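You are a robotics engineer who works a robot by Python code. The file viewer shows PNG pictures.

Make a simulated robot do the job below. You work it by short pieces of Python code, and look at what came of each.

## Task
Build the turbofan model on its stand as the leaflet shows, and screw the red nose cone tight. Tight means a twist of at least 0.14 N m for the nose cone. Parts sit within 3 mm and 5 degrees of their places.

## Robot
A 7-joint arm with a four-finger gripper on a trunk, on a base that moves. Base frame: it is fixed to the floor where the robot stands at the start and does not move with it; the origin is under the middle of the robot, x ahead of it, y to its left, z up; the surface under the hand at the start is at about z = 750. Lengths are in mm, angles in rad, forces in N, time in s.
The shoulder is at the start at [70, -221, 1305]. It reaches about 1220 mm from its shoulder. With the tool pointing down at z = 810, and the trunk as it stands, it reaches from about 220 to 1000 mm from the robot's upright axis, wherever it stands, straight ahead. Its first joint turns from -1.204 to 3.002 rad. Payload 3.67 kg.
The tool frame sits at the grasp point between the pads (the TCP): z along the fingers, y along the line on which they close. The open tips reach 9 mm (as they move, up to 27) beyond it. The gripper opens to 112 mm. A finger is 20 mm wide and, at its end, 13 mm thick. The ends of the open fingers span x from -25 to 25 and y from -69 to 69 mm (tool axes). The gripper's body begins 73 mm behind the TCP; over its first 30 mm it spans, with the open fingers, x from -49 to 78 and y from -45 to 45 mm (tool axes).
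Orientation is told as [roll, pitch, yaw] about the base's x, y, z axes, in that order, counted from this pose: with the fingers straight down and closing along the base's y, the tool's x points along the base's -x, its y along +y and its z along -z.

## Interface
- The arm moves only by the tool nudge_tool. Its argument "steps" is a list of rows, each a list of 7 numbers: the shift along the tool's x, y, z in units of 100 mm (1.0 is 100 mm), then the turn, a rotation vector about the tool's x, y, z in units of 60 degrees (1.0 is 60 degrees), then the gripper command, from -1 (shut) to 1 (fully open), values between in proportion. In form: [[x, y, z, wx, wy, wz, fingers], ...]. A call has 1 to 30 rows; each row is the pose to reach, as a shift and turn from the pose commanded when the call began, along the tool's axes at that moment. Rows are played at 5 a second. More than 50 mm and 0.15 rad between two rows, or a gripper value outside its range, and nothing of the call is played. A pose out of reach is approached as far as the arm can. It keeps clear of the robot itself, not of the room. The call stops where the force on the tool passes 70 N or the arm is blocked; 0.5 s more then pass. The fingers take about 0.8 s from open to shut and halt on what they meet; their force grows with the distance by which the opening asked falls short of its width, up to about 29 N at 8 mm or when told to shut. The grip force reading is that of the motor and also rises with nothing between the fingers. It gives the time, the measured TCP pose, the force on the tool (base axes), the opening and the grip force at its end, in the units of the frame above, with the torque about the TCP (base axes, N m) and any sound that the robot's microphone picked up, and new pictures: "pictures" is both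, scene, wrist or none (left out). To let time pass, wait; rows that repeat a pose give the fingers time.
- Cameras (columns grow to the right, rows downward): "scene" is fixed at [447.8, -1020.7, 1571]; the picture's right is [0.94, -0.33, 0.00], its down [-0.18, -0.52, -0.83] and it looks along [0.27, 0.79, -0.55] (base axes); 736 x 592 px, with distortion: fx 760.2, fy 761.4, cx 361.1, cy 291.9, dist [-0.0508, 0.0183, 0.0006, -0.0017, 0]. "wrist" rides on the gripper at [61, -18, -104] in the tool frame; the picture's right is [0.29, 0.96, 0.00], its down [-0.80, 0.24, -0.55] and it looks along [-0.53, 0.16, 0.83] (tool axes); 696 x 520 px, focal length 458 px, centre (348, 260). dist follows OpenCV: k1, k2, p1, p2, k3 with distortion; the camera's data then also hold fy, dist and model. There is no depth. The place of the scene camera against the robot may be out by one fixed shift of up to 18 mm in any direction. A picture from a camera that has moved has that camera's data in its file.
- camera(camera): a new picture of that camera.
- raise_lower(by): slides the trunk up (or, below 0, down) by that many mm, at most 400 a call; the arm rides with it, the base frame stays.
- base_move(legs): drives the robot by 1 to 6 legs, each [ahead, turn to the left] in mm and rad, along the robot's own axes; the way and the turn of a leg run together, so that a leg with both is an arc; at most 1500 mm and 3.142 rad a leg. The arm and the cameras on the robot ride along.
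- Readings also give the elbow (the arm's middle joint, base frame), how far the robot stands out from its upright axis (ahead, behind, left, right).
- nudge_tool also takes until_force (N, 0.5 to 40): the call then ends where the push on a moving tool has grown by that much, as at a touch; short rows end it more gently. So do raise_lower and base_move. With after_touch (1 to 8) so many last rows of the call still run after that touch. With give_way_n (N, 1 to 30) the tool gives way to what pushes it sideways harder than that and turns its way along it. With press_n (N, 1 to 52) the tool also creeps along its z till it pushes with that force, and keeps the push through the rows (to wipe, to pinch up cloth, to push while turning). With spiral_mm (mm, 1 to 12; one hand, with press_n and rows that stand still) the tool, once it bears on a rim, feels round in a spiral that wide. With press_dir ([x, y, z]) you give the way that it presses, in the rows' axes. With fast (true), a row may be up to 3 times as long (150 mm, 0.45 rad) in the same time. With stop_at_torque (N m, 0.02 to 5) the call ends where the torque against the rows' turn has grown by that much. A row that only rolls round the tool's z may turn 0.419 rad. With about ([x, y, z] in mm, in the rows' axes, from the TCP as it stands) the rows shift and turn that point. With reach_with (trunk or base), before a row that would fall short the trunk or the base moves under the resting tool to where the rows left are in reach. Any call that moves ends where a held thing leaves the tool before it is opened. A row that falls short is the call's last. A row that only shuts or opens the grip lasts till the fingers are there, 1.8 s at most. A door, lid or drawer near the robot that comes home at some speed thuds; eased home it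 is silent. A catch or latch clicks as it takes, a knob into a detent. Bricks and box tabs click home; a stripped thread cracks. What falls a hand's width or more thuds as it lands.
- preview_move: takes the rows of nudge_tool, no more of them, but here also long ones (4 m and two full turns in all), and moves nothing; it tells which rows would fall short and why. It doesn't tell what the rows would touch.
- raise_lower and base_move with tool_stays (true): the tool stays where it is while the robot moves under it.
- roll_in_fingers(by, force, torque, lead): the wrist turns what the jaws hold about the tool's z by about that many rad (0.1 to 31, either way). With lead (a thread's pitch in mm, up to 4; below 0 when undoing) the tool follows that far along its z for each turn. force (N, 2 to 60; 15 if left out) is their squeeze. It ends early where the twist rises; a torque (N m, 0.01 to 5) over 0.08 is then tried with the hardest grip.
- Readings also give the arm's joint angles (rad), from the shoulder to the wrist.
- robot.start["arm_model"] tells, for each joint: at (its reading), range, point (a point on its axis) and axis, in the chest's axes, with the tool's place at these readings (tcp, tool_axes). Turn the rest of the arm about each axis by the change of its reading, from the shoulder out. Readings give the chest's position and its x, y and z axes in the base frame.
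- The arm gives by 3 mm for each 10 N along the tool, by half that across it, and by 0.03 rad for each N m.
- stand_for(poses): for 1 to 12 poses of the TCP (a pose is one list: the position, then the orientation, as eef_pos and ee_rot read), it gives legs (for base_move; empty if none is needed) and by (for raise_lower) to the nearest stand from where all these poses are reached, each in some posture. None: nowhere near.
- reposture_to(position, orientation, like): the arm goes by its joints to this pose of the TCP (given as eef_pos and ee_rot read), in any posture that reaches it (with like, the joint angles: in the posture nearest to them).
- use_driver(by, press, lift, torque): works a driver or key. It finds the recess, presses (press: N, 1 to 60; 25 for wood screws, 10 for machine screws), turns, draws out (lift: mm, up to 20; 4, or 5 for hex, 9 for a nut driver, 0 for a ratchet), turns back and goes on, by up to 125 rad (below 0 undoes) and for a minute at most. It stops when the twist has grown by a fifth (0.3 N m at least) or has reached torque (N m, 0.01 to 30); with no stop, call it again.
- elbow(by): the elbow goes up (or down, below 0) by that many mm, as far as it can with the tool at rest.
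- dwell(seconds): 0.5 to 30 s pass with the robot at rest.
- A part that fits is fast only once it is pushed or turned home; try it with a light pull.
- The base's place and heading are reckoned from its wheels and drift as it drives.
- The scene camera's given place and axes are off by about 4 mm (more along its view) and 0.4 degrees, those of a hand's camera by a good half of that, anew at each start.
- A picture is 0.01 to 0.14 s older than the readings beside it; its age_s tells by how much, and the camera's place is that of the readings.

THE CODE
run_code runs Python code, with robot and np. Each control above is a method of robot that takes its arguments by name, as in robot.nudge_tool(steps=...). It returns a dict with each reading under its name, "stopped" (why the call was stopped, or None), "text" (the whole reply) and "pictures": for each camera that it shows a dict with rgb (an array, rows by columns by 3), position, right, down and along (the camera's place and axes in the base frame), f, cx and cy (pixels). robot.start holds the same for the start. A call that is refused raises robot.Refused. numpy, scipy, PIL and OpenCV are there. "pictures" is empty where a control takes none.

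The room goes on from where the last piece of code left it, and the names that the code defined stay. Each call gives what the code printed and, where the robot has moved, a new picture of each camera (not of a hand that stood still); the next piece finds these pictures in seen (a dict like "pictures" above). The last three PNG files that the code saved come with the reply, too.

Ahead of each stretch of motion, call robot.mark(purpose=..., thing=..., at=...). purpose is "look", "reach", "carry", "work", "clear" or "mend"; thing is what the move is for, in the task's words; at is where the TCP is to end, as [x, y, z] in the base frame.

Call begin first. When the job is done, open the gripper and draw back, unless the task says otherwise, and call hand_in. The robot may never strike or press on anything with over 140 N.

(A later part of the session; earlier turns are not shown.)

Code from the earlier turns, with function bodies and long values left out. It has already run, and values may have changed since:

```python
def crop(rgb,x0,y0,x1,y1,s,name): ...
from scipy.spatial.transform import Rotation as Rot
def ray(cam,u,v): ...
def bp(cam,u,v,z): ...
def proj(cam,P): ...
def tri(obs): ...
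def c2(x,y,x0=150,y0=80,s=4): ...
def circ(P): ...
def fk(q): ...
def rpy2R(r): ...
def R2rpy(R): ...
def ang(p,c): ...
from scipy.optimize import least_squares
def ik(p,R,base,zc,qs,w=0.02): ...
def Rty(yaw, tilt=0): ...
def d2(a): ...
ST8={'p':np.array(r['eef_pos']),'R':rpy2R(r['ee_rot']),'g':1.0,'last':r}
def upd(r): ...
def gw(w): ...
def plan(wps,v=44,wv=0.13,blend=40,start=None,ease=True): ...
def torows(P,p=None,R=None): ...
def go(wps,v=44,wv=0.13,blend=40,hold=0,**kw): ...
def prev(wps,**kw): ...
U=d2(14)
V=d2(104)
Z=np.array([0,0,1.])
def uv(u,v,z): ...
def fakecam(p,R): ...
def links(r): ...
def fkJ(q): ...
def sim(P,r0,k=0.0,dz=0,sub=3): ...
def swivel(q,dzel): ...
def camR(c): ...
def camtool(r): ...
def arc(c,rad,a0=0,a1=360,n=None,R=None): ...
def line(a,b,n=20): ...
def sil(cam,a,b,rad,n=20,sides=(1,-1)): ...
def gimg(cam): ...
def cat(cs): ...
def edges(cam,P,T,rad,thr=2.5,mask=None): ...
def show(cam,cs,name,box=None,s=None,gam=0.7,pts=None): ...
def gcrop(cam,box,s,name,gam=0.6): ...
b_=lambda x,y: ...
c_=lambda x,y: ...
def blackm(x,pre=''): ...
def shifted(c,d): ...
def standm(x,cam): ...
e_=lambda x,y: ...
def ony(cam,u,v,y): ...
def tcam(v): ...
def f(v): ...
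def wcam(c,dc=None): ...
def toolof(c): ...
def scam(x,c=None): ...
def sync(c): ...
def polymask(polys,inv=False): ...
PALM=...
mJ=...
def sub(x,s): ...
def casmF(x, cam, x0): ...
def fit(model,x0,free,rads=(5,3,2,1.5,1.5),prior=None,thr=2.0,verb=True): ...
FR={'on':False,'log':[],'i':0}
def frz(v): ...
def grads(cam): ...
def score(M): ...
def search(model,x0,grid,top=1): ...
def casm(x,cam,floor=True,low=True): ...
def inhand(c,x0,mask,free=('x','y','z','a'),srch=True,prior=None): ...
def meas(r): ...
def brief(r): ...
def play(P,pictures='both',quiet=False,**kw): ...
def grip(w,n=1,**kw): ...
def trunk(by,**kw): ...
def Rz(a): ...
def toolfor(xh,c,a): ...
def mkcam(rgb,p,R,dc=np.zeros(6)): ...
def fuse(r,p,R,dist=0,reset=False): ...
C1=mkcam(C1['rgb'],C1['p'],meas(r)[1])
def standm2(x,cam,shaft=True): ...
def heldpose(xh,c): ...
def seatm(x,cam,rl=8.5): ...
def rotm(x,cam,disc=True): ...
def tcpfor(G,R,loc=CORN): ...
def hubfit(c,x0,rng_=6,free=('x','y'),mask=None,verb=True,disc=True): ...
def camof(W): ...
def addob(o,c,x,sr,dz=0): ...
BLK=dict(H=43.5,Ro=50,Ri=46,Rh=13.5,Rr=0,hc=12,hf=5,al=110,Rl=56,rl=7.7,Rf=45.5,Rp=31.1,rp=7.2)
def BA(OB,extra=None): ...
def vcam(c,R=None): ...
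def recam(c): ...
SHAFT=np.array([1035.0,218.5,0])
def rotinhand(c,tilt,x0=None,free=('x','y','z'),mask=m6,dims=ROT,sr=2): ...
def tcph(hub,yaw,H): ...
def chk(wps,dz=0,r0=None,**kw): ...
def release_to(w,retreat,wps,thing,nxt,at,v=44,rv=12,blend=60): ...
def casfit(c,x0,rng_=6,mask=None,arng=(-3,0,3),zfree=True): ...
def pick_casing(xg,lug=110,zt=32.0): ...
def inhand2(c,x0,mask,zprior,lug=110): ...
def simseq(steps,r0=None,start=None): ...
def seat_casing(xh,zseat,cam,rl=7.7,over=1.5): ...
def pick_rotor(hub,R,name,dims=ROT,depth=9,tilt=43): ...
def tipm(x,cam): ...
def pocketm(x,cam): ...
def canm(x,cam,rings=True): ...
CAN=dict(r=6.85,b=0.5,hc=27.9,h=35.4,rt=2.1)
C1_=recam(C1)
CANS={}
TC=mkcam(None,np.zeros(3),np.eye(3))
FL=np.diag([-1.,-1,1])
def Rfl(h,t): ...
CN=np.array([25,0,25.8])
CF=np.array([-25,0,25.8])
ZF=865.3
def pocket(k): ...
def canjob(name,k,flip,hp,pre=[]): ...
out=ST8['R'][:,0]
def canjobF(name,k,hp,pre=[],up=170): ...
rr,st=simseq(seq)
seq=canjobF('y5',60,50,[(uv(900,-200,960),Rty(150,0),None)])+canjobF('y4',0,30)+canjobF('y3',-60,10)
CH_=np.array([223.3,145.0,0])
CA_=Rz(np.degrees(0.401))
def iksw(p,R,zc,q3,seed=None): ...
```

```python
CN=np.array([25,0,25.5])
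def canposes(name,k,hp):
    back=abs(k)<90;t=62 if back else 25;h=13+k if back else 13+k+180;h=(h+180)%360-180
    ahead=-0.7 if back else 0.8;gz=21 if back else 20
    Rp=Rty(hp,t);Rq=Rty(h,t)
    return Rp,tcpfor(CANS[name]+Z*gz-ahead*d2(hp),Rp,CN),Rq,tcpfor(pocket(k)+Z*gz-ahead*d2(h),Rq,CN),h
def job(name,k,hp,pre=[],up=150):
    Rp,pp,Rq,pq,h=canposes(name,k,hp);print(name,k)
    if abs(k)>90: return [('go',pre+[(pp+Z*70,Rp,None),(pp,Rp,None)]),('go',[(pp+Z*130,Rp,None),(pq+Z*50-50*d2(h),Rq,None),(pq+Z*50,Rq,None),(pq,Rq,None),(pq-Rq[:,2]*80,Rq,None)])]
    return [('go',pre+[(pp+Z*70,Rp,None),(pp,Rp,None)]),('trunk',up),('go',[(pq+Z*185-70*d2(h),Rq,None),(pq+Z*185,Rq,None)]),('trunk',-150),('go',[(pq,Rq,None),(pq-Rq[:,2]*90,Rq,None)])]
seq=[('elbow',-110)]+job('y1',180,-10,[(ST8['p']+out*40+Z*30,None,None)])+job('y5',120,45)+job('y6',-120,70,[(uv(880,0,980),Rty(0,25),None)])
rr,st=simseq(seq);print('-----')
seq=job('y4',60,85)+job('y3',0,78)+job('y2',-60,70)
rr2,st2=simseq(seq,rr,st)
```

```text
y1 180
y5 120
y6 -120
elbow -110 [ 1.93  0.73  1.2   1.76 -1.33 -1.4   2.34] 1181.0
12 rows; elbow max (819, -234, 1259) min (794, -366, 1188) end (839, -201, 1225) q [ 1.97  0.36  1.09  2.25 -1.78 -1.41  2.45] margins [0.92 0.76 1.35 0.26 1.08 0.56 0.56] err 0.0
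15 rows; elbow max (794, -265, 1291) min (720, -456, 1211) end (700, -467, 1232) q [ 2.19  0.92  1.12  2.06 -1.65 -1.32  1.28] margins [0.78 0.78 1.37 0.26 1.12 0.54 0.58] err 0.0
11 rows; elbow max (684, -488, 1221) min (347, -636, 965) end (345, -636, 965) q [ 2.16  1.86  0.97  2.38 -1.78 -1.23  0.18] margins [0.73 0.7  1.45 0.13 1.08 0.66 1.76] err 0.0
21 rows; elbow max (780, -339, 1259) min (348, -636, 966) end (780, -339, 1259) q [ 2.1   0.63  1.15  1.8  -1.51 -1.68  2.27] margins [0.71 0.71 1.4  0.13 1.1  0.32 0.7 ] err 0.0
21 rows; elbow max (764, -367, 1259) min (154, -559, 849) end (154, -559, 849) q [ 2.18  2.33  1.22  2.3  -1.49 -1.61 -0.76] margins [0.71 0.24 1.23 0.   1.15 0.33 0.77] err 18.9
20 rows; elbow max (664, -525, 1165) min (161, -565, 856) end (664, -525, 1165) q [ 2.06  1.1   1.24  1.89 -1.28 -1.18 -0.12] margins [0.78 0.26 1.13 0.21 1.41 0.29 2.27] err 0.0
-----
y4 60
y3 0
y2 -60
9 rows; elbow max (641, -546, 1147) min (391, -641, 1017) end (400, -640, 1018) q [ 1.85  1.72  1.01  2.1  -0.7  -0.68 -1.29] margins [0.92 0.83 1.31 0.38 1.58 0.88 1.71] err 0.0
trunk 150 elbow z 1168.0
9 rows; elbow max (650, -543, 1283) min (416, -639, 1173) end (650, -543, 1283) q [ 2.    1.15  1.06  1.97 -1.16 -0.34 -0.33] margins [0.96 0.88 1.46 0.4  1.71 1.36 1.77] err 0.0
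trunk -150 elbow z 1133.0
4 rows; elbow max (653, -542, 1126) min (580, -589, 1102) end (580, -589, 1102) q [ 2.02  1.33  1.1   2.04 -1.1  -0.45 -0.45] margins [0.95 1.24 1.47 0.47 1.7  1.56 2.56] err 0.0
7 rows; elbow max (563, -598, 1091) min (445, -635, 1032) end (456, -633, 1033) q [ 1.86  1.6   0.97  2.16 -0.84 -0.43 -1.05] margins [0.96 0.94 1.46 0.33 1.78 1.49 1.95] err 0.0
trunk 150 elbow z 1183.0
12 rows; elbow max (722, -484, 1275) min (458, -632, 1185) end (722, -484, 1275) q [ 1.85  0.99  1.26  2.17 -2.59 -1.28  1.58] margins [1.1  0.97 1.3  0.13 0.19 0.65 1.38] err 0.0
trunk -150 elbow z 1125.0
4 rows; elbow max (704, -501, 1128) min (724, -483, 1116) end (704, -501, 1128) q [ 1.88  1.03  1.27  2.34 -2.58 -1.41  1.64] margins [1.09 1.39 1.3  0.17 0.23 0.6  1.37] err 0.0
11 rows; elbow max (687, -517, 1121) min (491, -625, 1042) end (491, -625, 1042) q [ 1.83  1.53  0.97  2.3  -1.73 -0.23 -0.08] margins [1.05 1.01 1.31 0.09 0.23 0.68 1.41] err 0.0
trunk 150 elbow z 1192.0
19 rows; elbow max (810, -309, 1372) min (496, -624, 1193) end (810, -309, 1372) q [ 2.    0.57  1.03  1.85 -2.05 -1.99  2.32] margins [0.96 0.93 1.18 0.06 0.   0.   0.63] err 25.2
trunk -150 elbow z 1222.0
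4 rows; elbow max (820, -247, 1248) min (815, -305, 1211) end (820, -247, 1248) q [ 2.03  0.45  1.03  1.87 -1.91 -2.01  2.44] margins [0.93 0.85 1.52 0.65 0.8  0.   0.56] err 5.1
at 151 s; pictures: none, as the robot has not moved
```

```python
p_=ST8['p'].copy();out=ST8['R'][:,0]
robot.mark(purpose="clear",thing="black casing",at=(p_+out*22+Z*12).tolist())
grip(36,pictures='none');r=go([(p_+out*22+Z*12,None,gw(36))],v=12,quiet=True,pictures='wrist');C20=ST8['cam']
Rp,pp,Rq,pq,h=canposes('y1',180,-10)
robot.mark(purpose="reach",thing="yellow can 1",at=pp.tolist())
r=robot.elbow(by=-110);fuse(r,ST8['p'],ST8['R'])
r=go([(ST8['p']+out*25+Z*10,None,gw(36)),(pp+Z*70+[40,0,0],Rp,gw(32)),(pp+Z*24,Rp,gw(30))],v=36,blend=50);C21=ST8['cam']
def canfit(c,x0,rng_=4,free='xy',mask=None,prior=None,verb=True):
    mod=lambda x:[(c,canm(x,c))+(() if mask is None else (mask,))]
    x=search(mod,x0,{'x':np.arange(-rng_,rng_+.1,.5),'y':np.arange(-rng_,rng_+.1,.5)}) if rng_ else x0
    return fit(mod,x,list(free),rads=(2,1.5,1.2),thr=1,prior=prior,verb=verb)
xc=canfit(C21,dict(CAN,x=733.5,y=366,z=750));show(C21,canm(xc,C21),'a.png',gam=0.9);canfit(C21,xc,0,'xyz')
mod=lambda x:[(C20,casm(x,C20),mJ)]
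xk=search(mod,dict(BLK,x=1035,y=218.5,z=852.3,a=13),{'x':np.arange(-2,2.1,.5),'y':np.arange(-2,2.1,.5),'z':[-1,0,1,2]});xk=fit(mod,xk,list('xyza'),rads=(2,1.5,1.2),thr=1.2)
show(C20,casm(xk,C20),'b.png',box=(200,150,420,430),gam=0.45)
```

```text
t 151.4 p [993.09 281.86 886.01] rpy [  0.14  -0.13 -56.31] inn [-0.92  0.53  0.62] [ 0.15  0.02 -0.03] F [0.0, -0.2, 0.2] T [0.04, 0.01, -0.01] w 36.0 ff 0.0 elb [824.6, -131.0, 1290.9] q [2.199, 0.59, 0.803, 1.758, -1.096, -1.147, 2.246] sh 1049.1
   > mean force: [-0.2, 0.32, 0.13]
t 156.4 p [744.   365.15 828.05] rpy [  0.03 -24.96 -10.04] inn [-0.87  2.24  0.79] [ 0.13  0.13 -0.1 ] F [0.6, 0.0, 0.3] T [-0.03, -0.02, 0.0] w 30.2 ff 0.0 elb [863.2, -2.6, 1227.5] q [1.976, 0.384, 1.138, 2.251, -1.744, -1.447, 2.423] sh 1047.8
search [(228, [1.5, -0.5]), (210, [1.0, -0.5]), (210, [1.5, 0.0])]
{'x': (735.19, 0.04), 'y': (365.47, 0.03)} n 77 / 80 med 0.25
{'x': (734.69, 0.26), 'y': (365.49, 0.03), 'z': (750.77, 0.4)} n 75 / 80 med 0.25
search [(317, [0.0, 0.0, 1.0]), (314, [-1.0, 0.5, 2.0]), (311, [-0.5, 0.5, 2.0])]
{'x': (1034.71, 0.16), 'y': (218.25, 0.15), 'z': (853.5, 0.21), 'a': (12.88, 0.09)} n 114 / 383 med 0.31
at 156 s; pictures: scene, wrist, a.png, b.png
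```

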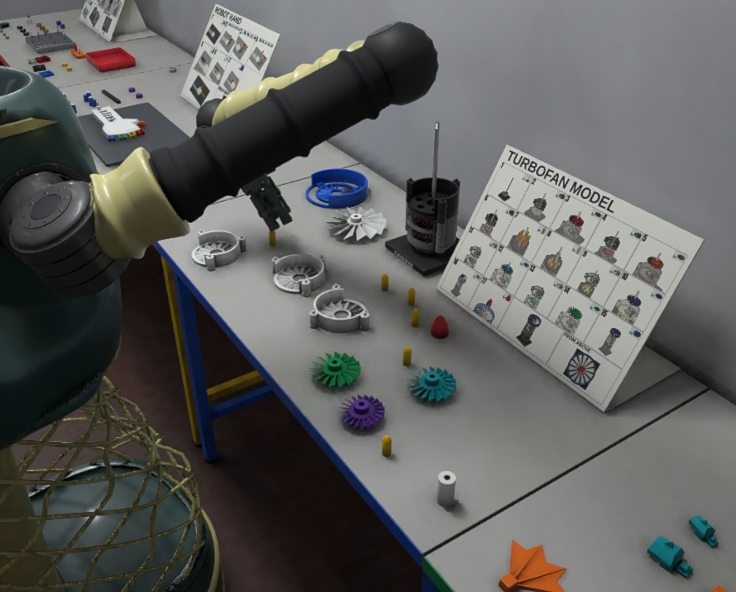

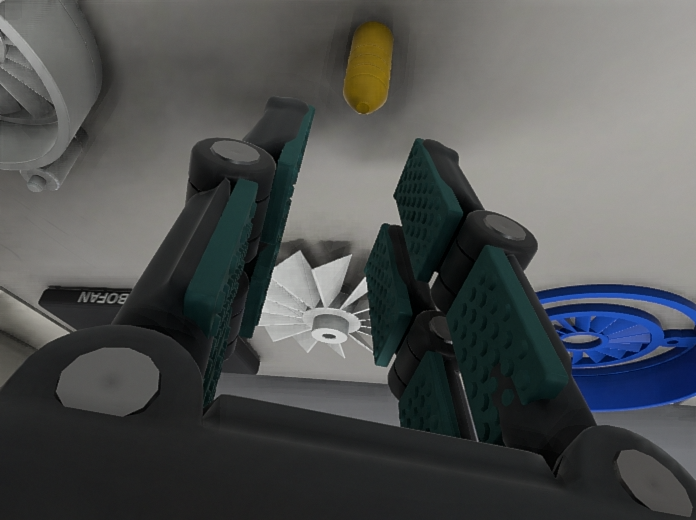

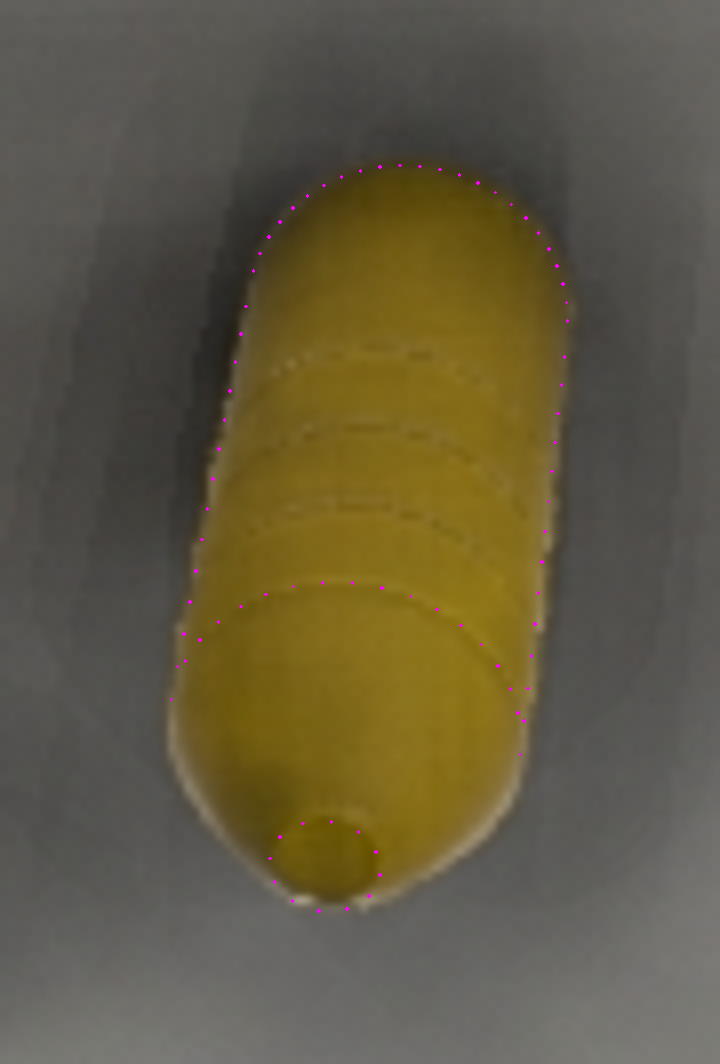

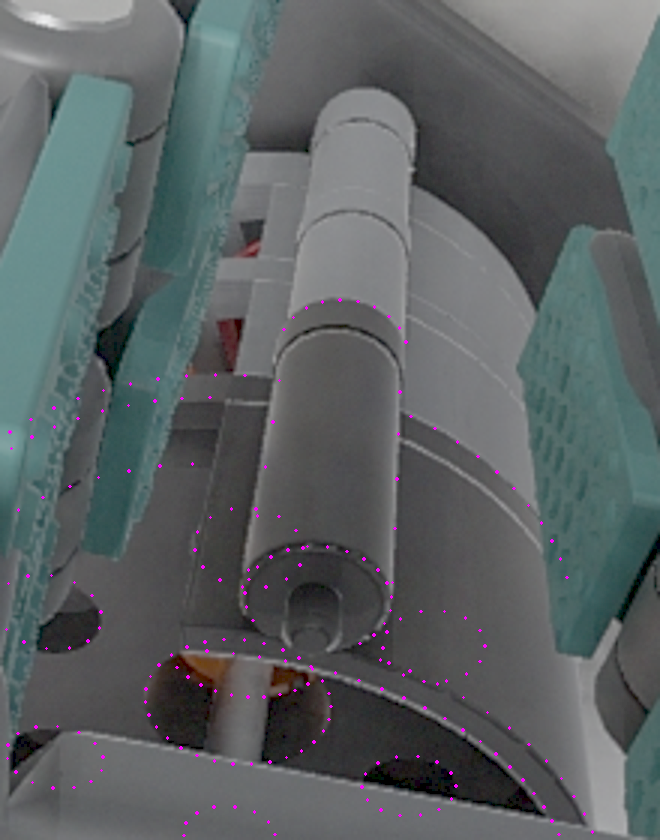

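```python
ZF=866.1;CANS['y1']=np.array([735.0,365.5,750])
mC=polymask([[(325,10),(430,10),(410,120),(385,132),(372,200),(320,200),(338,118)]])
def pick_can(name,k,hp,label):
    Rp,pp,Rq,pq,h=canposes(name,k,hp);t=62 if abs(k)<90 else 25
    r=go([(pp+Z*14,Rp,gw(27)),(pp,Rp,gw(27))],v=4.5,blend=4,until_force=2.5);c=ST8['cam']
    cv=vcam(c,Rty(0,t));want=Rz(-hp)@(CANS[name]-pp)
    x=canfit(cv,dict(CAN,x=want[0],y=want[1],z=want[2]),2.5,'xyz',mask=mC,prior={'z':(750-ST8['p'][2],0.25)})
    e=np.array([x['x'],x['y'],x['z']])-want;print('can error',e,'want',want)
    if r['stopped'] or abs(e[0])>2.5 or abs(e[1])>3: show(cv,canm(x,cv),'a.png');print('NOT GRIPPED');return x,False
    if abs(e[0])>1.0 or abs(e[1])>1.2:
        go([(ST8['p']+Rz(hp)@[e[0],e[1],0],Rp,None)],pictures='none',quiet=True);x['x']-=e[0];x['y']-=e[1]
    r=grip(None);cv=vcam(ST8['cam'],Rty(0,t))
    x=canfit(cv,dict(x,y=0),1.5,'xyz',mask=mC,prior={'z':(750-ST8['p'][2],0.25)});show(cv,canm(x,cv),'a.png',box=(290,20,440,200),s=6,gam=0.9)
    return x,True
xh,ok=pick_can('y1',180,-10,'yellow can 1')
```

```text
t 158.1 p [746.38 363.47 803.94] rpy [  0.04 -24.95 -10.04] inn [ 1.3  -0.3   0.75] [ 0.2   0.21 -0.14] F [0.5, 0.7, -0.2] T [-0.01, -0.01, -0.01] w 26.9 ff 0.1 elb [864.6, 3.5, 1212.5] q [1.943, 0.38, 1.11, 2.246, -1.791, -1.433, 2.436] sh 1048.9
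search [(203, [np.float64(-1.5), np.float64(0.0)]), (186, [np.float64(-1.0), np.float64(0.0)]), (185, [np.float64(-2.0), np.float64(0.0)])]
{'x': (-12.36, 0.19), 'y': (-0.04, 0.05), 'z': (-53.8, 0.25)} n 70 / 80 med 0.26
can error [-1.28 -0.04 -0.12] want [-11.08   0.   -53.68]
t 159.4 p [744.92 363.38 803.64] rpy [  0.05 -24.91 -10.08] inn [-0.06 -0.38 -0.31] [ 0.18  0.2  -0.18] F [-0.2, 0.3, 0.3] T [-0.01, -0.02, -0.02] w 13.4 ff 28.9 elb [869.5, 3.3, 1212.7] q [1.943, 0.379, 1.11, 2.248, -1.791, -1.433, 2.442] sh 1048.9
   > mean force: [-0.13, -0.48, 0.14]
search [(185, [np.float64(0.5), 0.0]), (178, [np.float64(0.0), 0.0]), (172, [np.float64(1.0), 0.0])]
{'x': (-10.12, 0.29), 'y': (0.21, 0.06), 'z': (-54.27, 0.37)} n 64 / 80 med 0.27
at 159 s; pictures: scene, wrist, a.png
```

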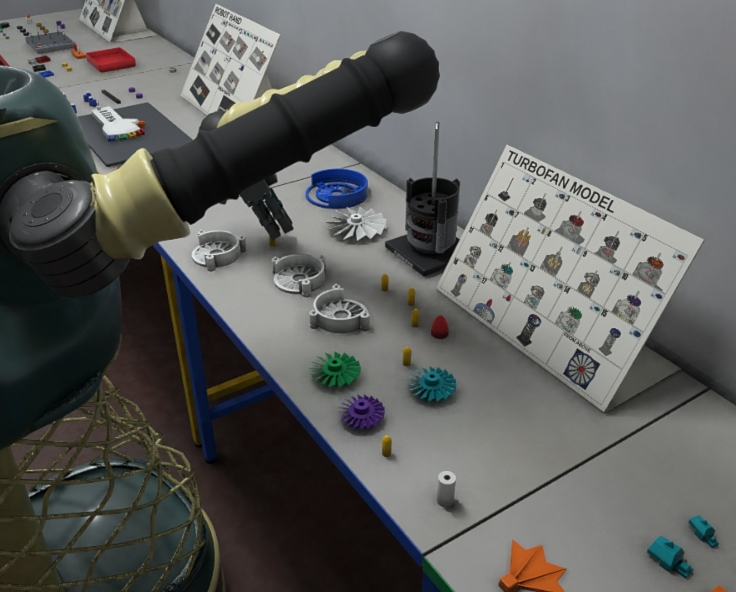

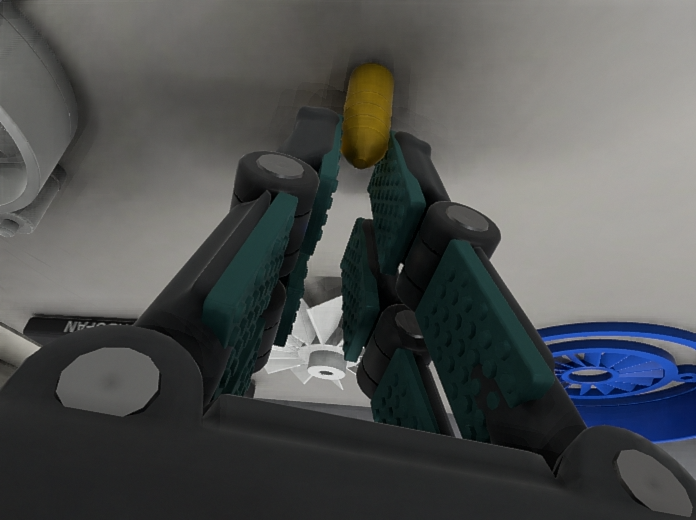

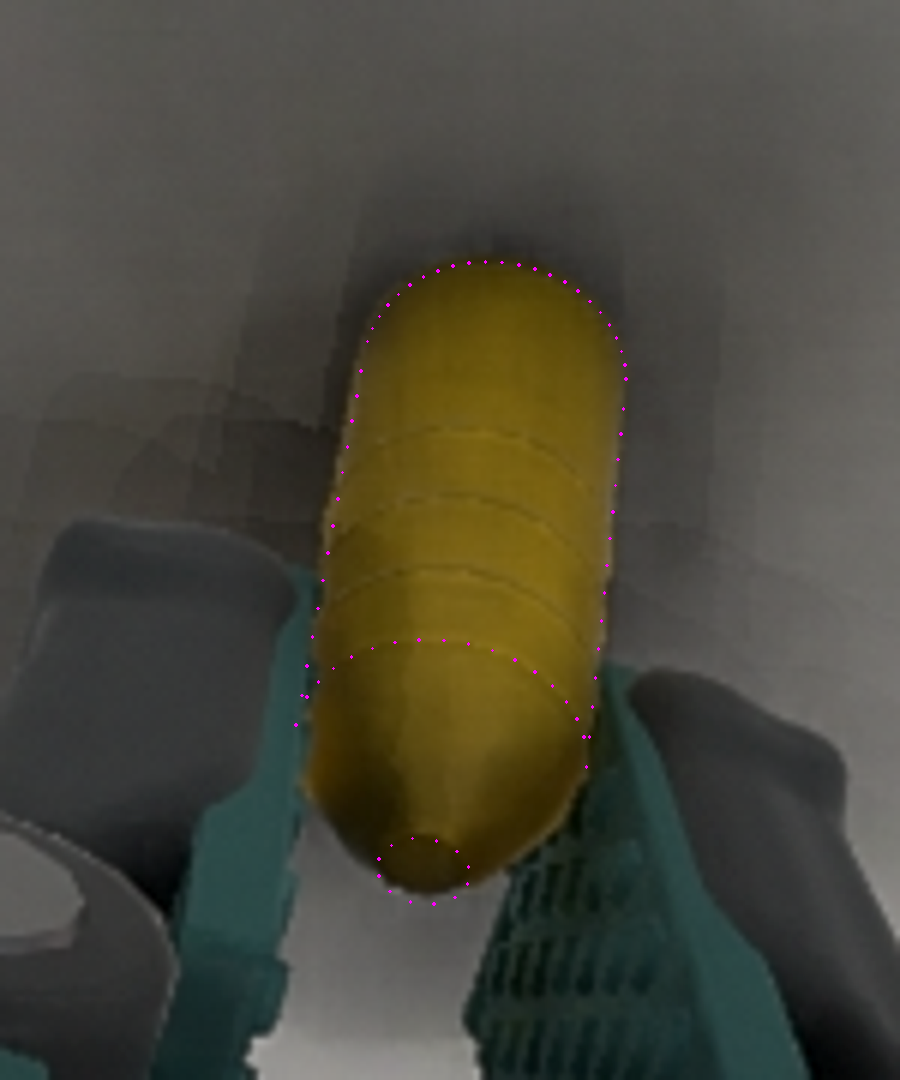

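```python
CAN.update(h=34.9)
HC=np.array([-10.5,0.2,-53.8])
def canq(k,dz,H,h): return pocket(k)+Z*dz-Rz(h)@H
Rq=Rty(13,25)
robot.mark(purpose="carry",thing="yellow can 1",at=canq(180,-5,HC,13).tolist())
wps=[(ST8['p']+Z*110+[15,-10,0],None,None),(canq(180,36,HC,13)-60*d2(13),Rq,None),(canq(180,18,HC,13),Rq,None)]
P=plan(wps,v=36,blend=60);P+=plan([(canq(180,6,HC,13),Rq,None)],v=5,start=P[-1])
r=play(P);C22=ST8['cam']
xk=dict(BLK,x=1035,y=218.5,z=853.1,a=13)
cb=C22['p']+Rot.from_matrix(C22['R']@Rty(0,25).T).apply(HC)
show(C22,casm(xk,C22)+canm(dict(CAN,x=cb[0],y=cb[1],z=cb[2]),C22),'a.png',box=(130,0,600,300),s=3,gam=0.45)
gcrop(r['pictures']['scene'],(385,120,480,240),9,'c.png')
```

```text
t 163.2 p [1015.06  213.56  926.98] rpy [ -0.02 -24.99  13.  ] inn [-0.02 -0.26  2.03] [-0.1   0.03 -0.02] F [-0.4, 1.2, 0.2] T [0.02, -0.01, 0.0] w 13.4 ff 29.0 elb [809.5, -268.9, 1200.0] q [2.084, 0.908, 1.103, 2.009, -1.735, -1.255, 1.286] sh 1045.1
at 163 s; pictures: scene, wrist, a.png, c.png
```

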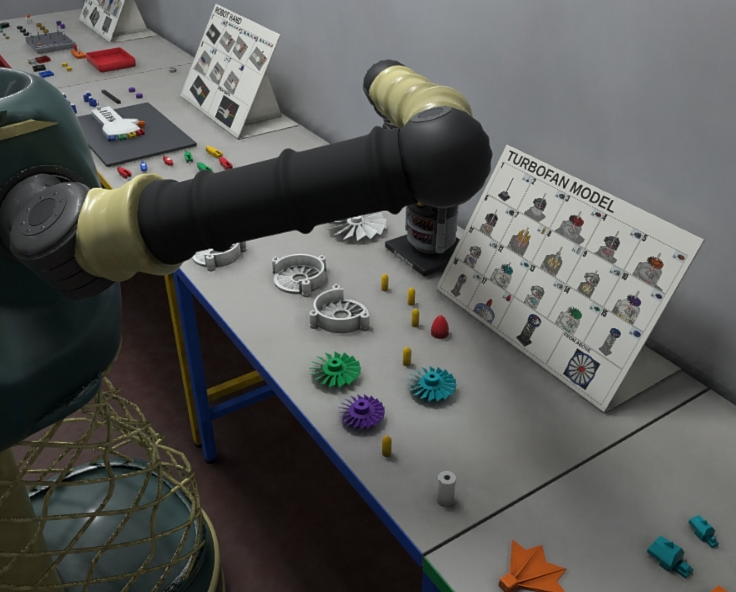

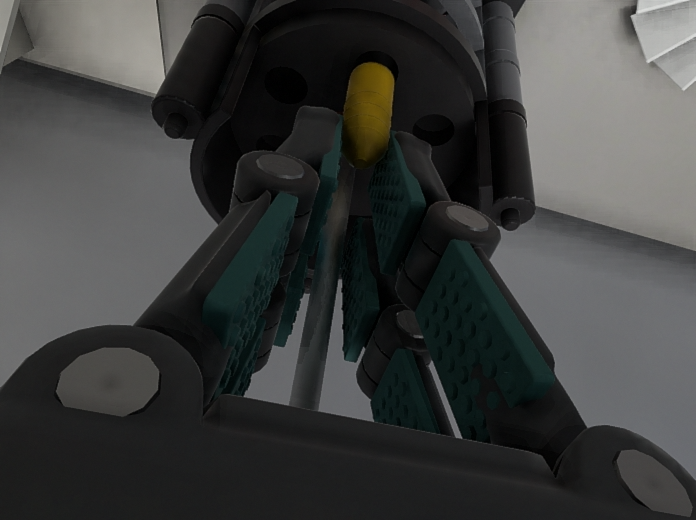

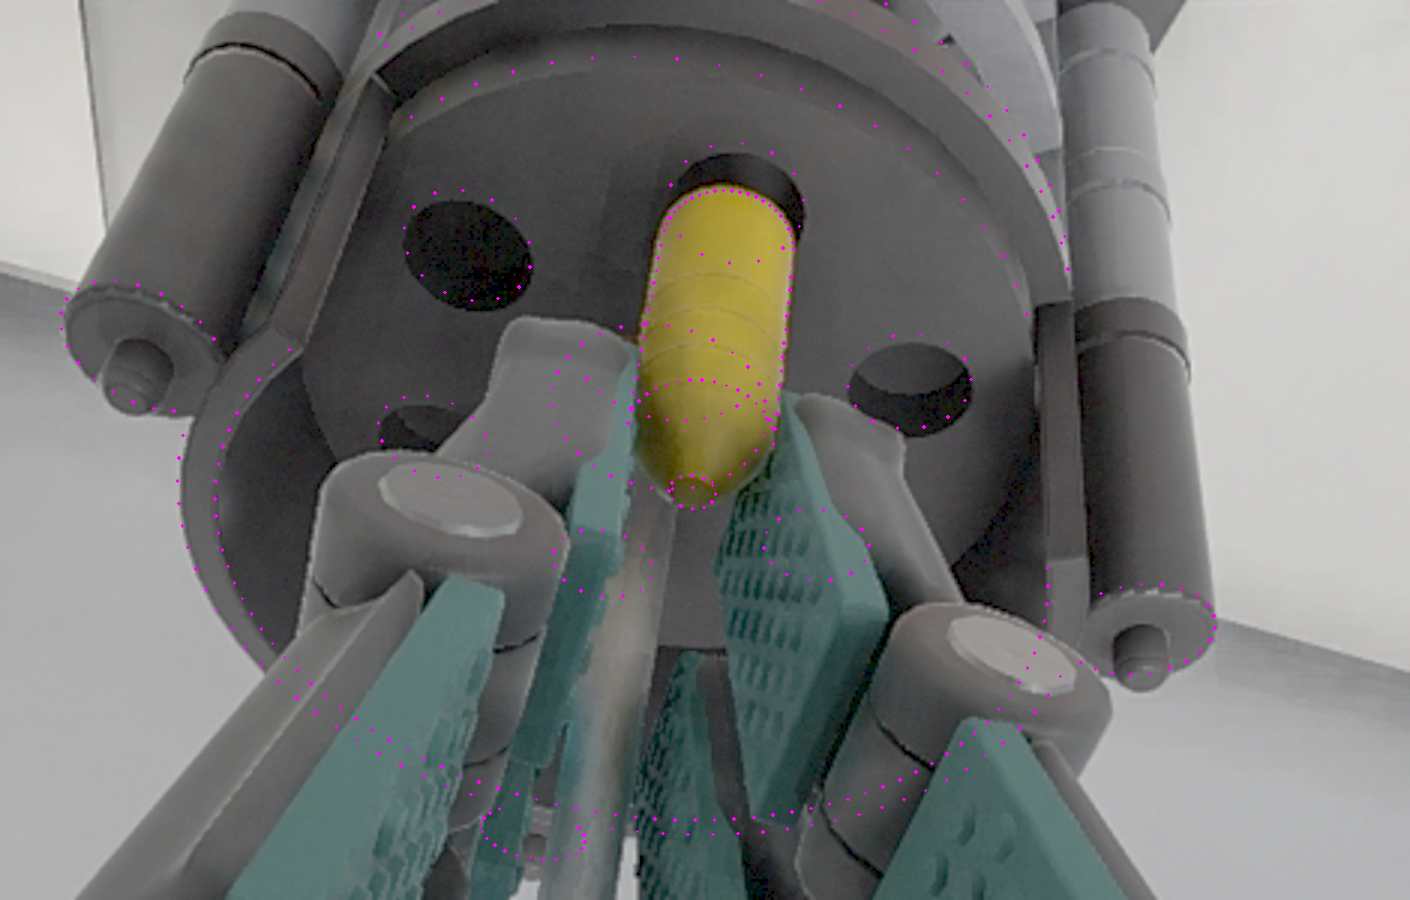

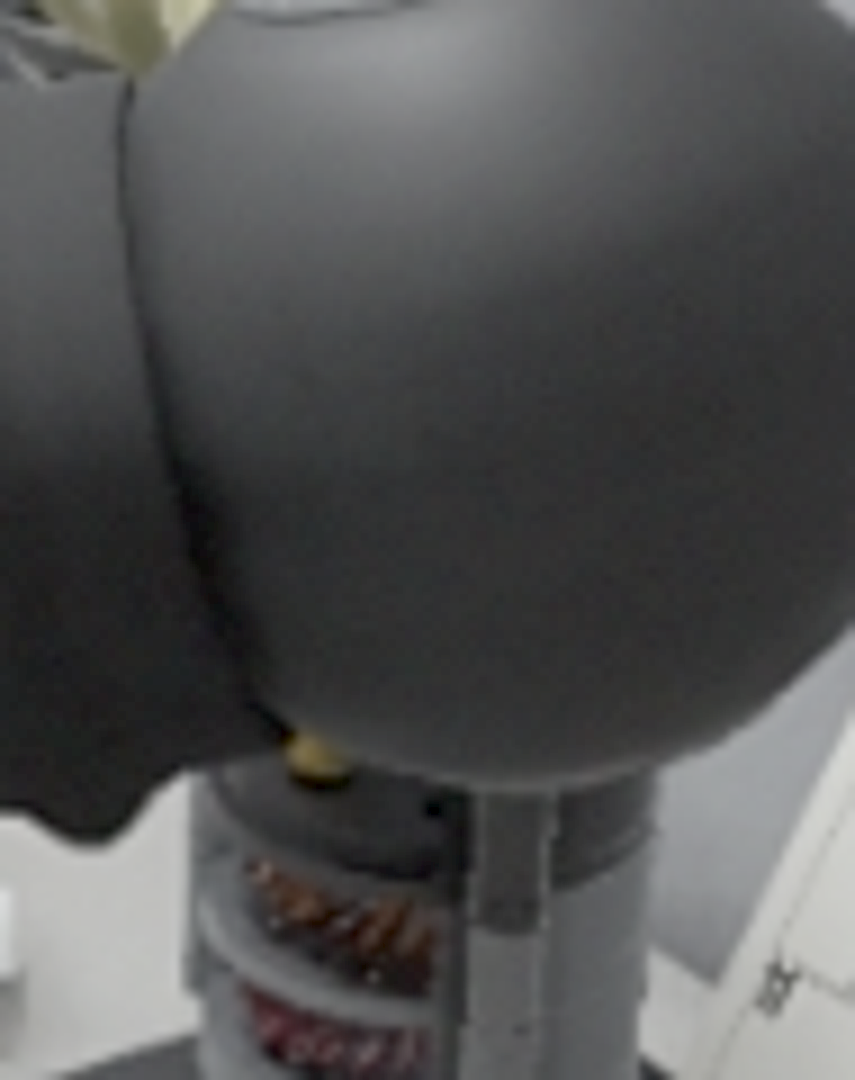

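```python
HANDC=[(292,103),(340,106),(342,62),(398,58),(398,128),(432,142),(450,198),(503,212),(503,250),(590,425),(560,470),(200,410),(130,325),(228,195),(232,155),(275,147)]
mW=polymask([HANDC,PALM],inv=True)
def blkm(x,cam):
    # black casing, only the edges that this camera can see
    c=np.array([x['x'],x['y'],x['z']]);a=x['a'];H=Z*45;F=Z*13;w=cam['position']-c;aw=np.degrees(np.arctan2(w[1],w[0]))
    cs=[arc(H,50,a-100,a-12,22),arc(H,50,a+12,a+100,22),arc(H,46,a-122,a+122,70),arc(F,13.5,n=24),arc(F,45.5,a+128,a+232,30),arc(Z*5,50,a+128,a+232,30)]
    for k in range(0,360,60): cs.append(arc(F+31*d2(a+k),7.23,n=24))
    for k in(0,1,-1):
        b=a+k*110;L=56*d2(b);cs.append(arc(H+L,7.55,b-130,b+130,18));cs+=sil({'position':w},L+H+Z*.5,L+H+Z*4,2.75,3)
        if k: cs+=sil({'position':w},L+Z*8,L+H-Z*3,7.75,10)
    P,T=cat(cs);ok=np.ones(len(P),bool)
    for t in np.linspace(0.01,0.7,70):
        Q=P+(w-P)*t;rr=np.hypot(Q[:,0],Q[:,1]);an=(np.degrees(np.arctan2(Q[:,1],Q[:,0]))-a+180)%360-180
        ok&=~((rr>46.3)&(rr<49.7)&(np.abs(an)<124)&(Q[:,2]<44.7))
        ok&=~((rr<3.9)&(Q[:,2]<183))
        ok&=~((rr<45.2)&(rr>14)&(Q[:,2]<12.7))
        for k in(0,1,-1): ok&=~((np.linalg.norm(Q[:,:2]-56*d2(a+k*110)[:2],axis=1)<7.3)&(Q[:,2]<44.7))
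        for k in FILLED: ok&=~((np.linalg.norm(Q[:,:2]-31*d2(a+k)[:2],axis=1)<7.6)&(Q[:,2]<41))
    ok=frz(ok);return [(P[ok]+c,T[ok])]
FILLED=[]
def align_can(k,t,h,H,zp=0.35):
    c=ST8['cam'];mod=lambda x:[(c,blkm(x,c),mW)]
    FR['log']=[];x0=dict(x=1035,y=218.5,z=ZF-13,a=13);FR['on']=False
    base=blkm(x0,c)[0]
    def modq(x):
        d=np.array([x['x']-x0['x'],x['y']-x0['y'],x['z']-x0['z']]);Rq_=Rz(x['a']-13);cc=np.array([x0['x'],x0['y'],0])
        return [(c,[((base[0]-cc)@Rq_.T+cc+d,base[1]@Rq_.T)],mW)]
    x=search(modq,x0,{'x':np.arange(-2,2.1,.5),'y':np.arange(-2,2.1,.5),'z':np.arange(-1.5,1.6,.5)})
    x=fit(modq,x,list('xyza'),rads=(2,1.5,1.2),thr=1.0)
    cv=vcam(c,Rty(0,t));y=canfit(cv,dict(CAN,x=H[0],y=H[1],z=H[2]),0,'xyz',mask=mC,prior={'z':(H[2],zp)})
    Hn=np.array([y['x'],y['y'],y['z']]);cb=c['p']+Rot.from_matrix(c['R']@Rty(0,t).T).apply(Hn)
    pk=np.array([x['x'],x['y'],x['z']+13])+31*d2(x['a']+k);d=pk-cb;print('pocket - can (hand axes)',Rz(-h)@d)
    show(c,modq(x)[0][1]+canm(dict(CAN,x=cb[0],y=cb[1],z=cb[2]),c),'a.png',box=(130,0,600,300),s=3,gam=0.45)
    return d
d=align_can(180,25,13,HC)
```

```text
search [(568, [0.5, 0.5, 1.0]), (564, [1.0, 0.5, 0.5]), (552, [1.0, 0.5, 0.0])]
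{'x': (1035.6, 0.05), 'y': (219.05, 0.03), 'z': (853.85, 0.08), 'a': (13.16, 0.07)} n 186 / 405 med 0.34
{'x': (-12.48, 0.2), 'y': (-0.39, 0.05), 'z': (-51.54, 0.26)} n 69 / 80 med 0.21
pocket - can (hand axes) [ 2.78  1.11 -8.6 ]
at 163 s; pictures: a.png
```

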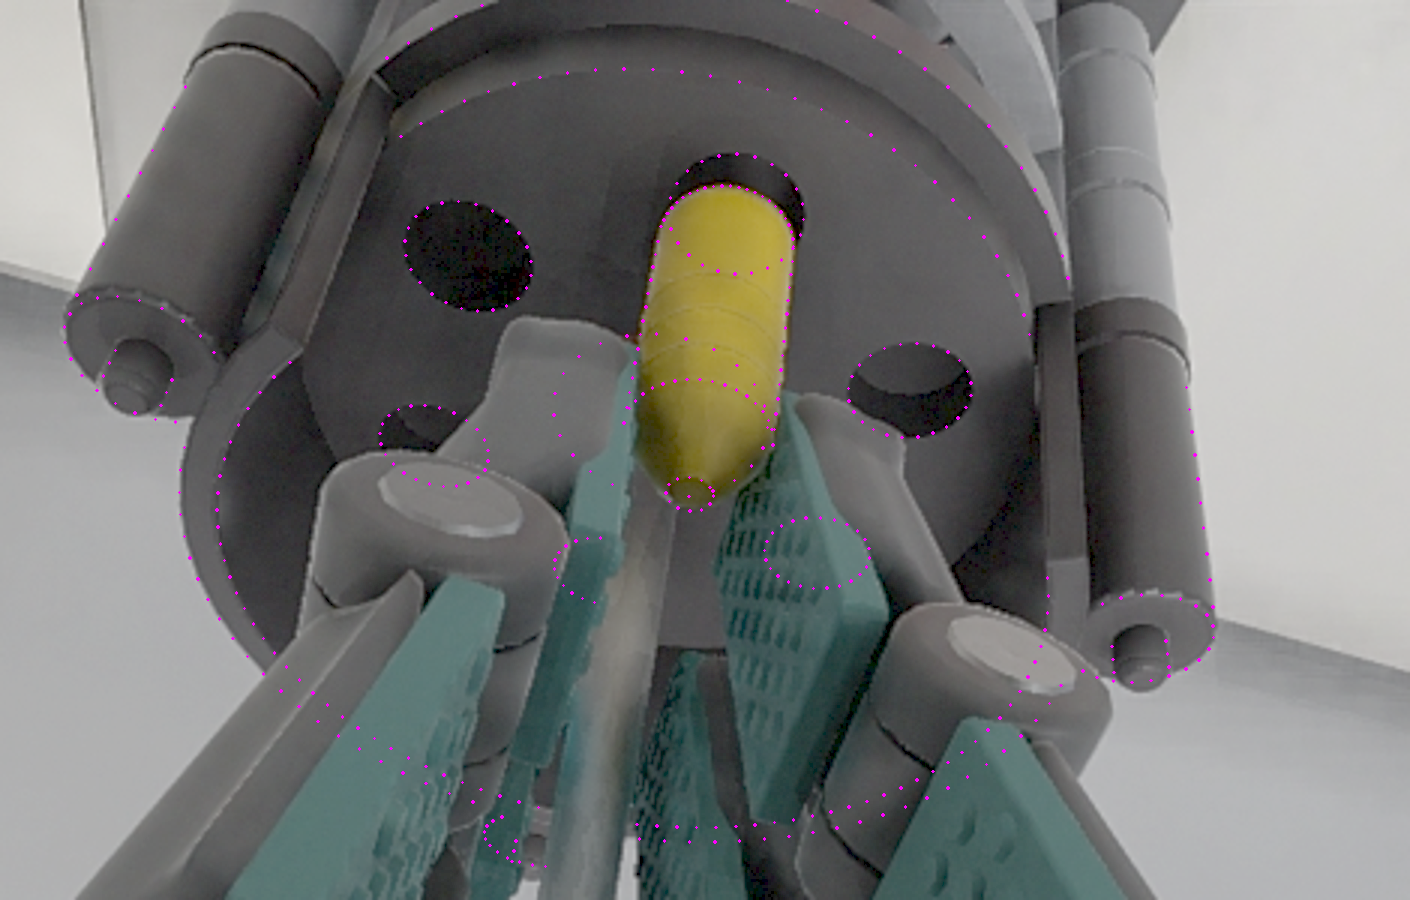

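```python
def align_can(k,t,h,H,showit=True):
    c=ST8['cam'];FR['on']=False;x0=dict(x=1035,y=218.5,z=ZF-13,a=13)
    base=blkm(x0,c)[0]
    def modq(x):
        d=np.array([x['x']-x0['x'],x['y']-x0['y'],x['z']-x0['z']]);Rq_=Rz(x['a']-13);cc=np.array([x0['x'],x0['y'],0])
        return [(c,[((base[0]-cc)@Rq_.T+cc+d,base[1]@Rq_.T)],mW)]
    x=search(modq,x0,{'x':np.arange(-2,2.1,.5),'y':np.arange(-2,2.1,.5),'z':np.arange(-1.5,1.6,.5)})
    x=fit(modq,x,list('xyza'),rads=(2,1.5,1.2),thr=1.0)
    cv=vcam(c,Rty(0,t));y=canfit(cv,dict(CAN,x=H[0],y=H[1],z=H[2]),0,['x','y','r','h','rt','ry'] if False else ['x','y','r','h','rt'],mask=mC)
    Hn=np.array([y['x'],y['y'],y['z']]);cb=c['p']+Rot.from_matrix(c['R']@Rty(0,t).T).apply(Hn)
    pk=np.array([x['x'],x['y'],x['z']+13])+31*d2(x['a']+k);d=pk-cb;print('pocket - can (hand axes)',Rz(-h)@d,'H',Hn)
    show(c,modq(x)[0][1]+canm(dict(y,x=cb[0],y=cb[1],z=cb[2]),c),'a.png',box=(130,0,600,300),s=3,gam=0.45)
    return d
d=align_can(180,25,13,HC)
```

```text
search [(568, [0.5, 0.5, 1.0]), (564, [1.0, 0.5, 0.5]), (552, [1.0, 0.5, 0.0])]
{'x': (1035.6, 0.05), 'y': (219.05, 0.03), 'z': (853.85, 0.08), 'a': (13.16, 0.07)} n 186 / 405 med 0.34
{'x': (-10.71, 0.06), 'y': (-0.07, 0.03), 'r': (7.05, 0.04), 'h': (35.17, 0.1), 'rt': (1.97, 0.06)} n 71 / 80 med 0.17
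pocket - can (hand axes) [ 1.01  0.79 -6.34] H [-10.71  -0.07 -53.8 ]
at 163 s; pictures: a.png
```

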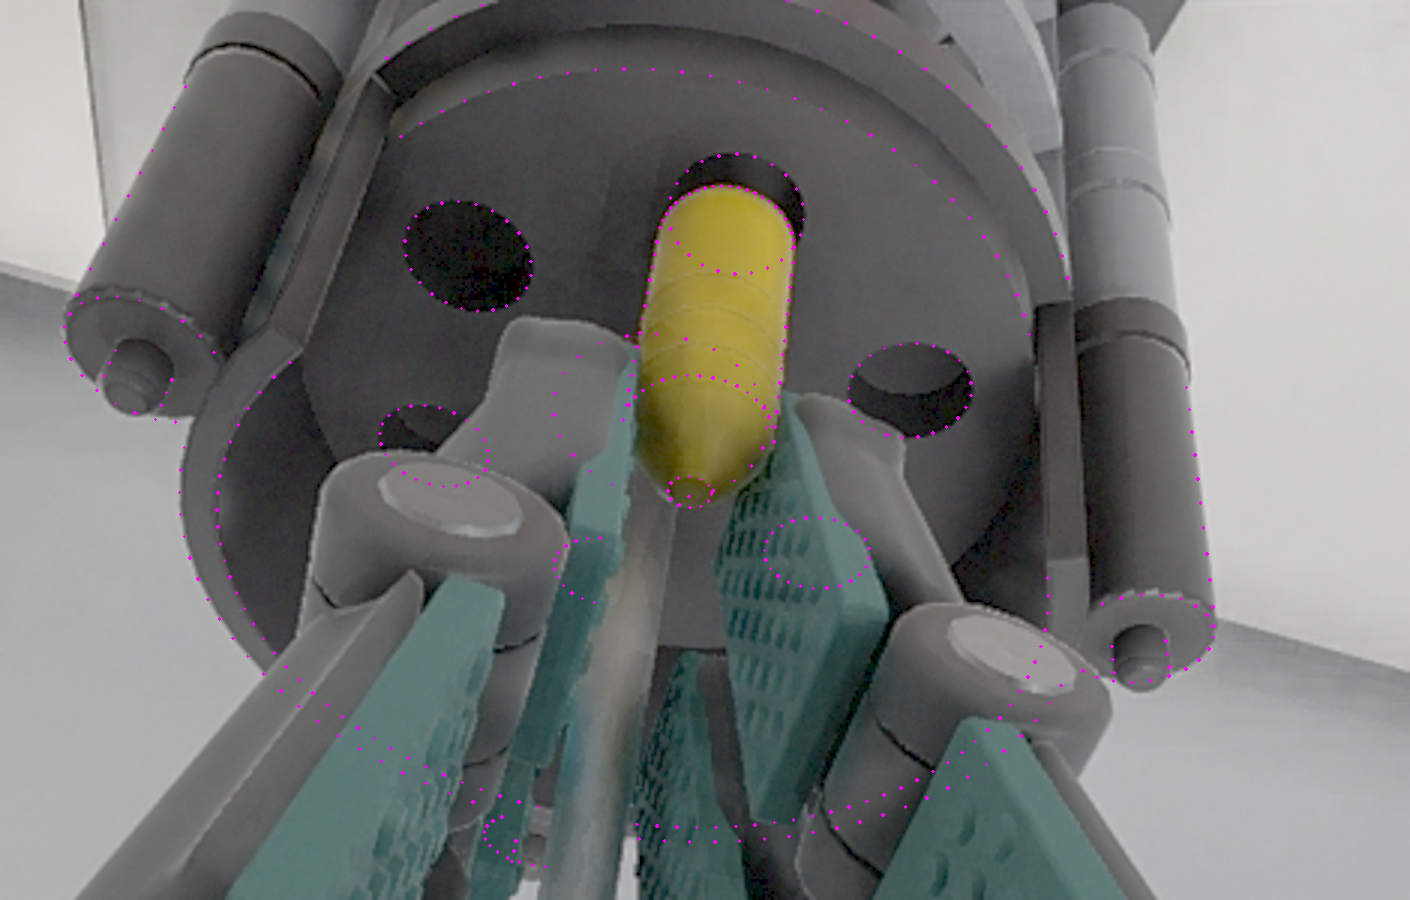

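```python
def insert_can(d,depth,uf=2.0):
    p0_=ST8['p']+d;R=ST8['R']
    P=plan([(p0_+Z*3,R,None)],v=1.8,ease=False);P+=plan([(p0_-Z*depth,R,None)],v=1.5,ease=False,start=P[-1])
    r=play(P,until_force=uf);print('depth',p0_[2]-ST8['p'][2]);gcrop(ST8['cam'],(270,20,470,200),5,'b.png',0.5);return r
r=insert_can(d,7.3)
```

```text
t 164.8 p [1015.19  214.49  920.9 ] rpy [ -0.16 -24.91  13.01] inn [-0.68 -0.06  7.59] [-0.15  0.06 -0.05] F [-0.8, 0.8, -0.4] T [0.0, 0.0, 0.0] w 13.4 ff 28.8 elb [815.6, -267.9, 1201.1] q [2.079, 0.904, 1.098, 2.007, -1.74, -1.246, 1.29] sh 1045.1
   > stopped in row 5: the force on the tool changed by as much as was asked; the commanded pose now lies on the row's line, as far along as the tool got
depth -0.2620461719152445
at 165 s; pictures: scene, wrist, b.png
```

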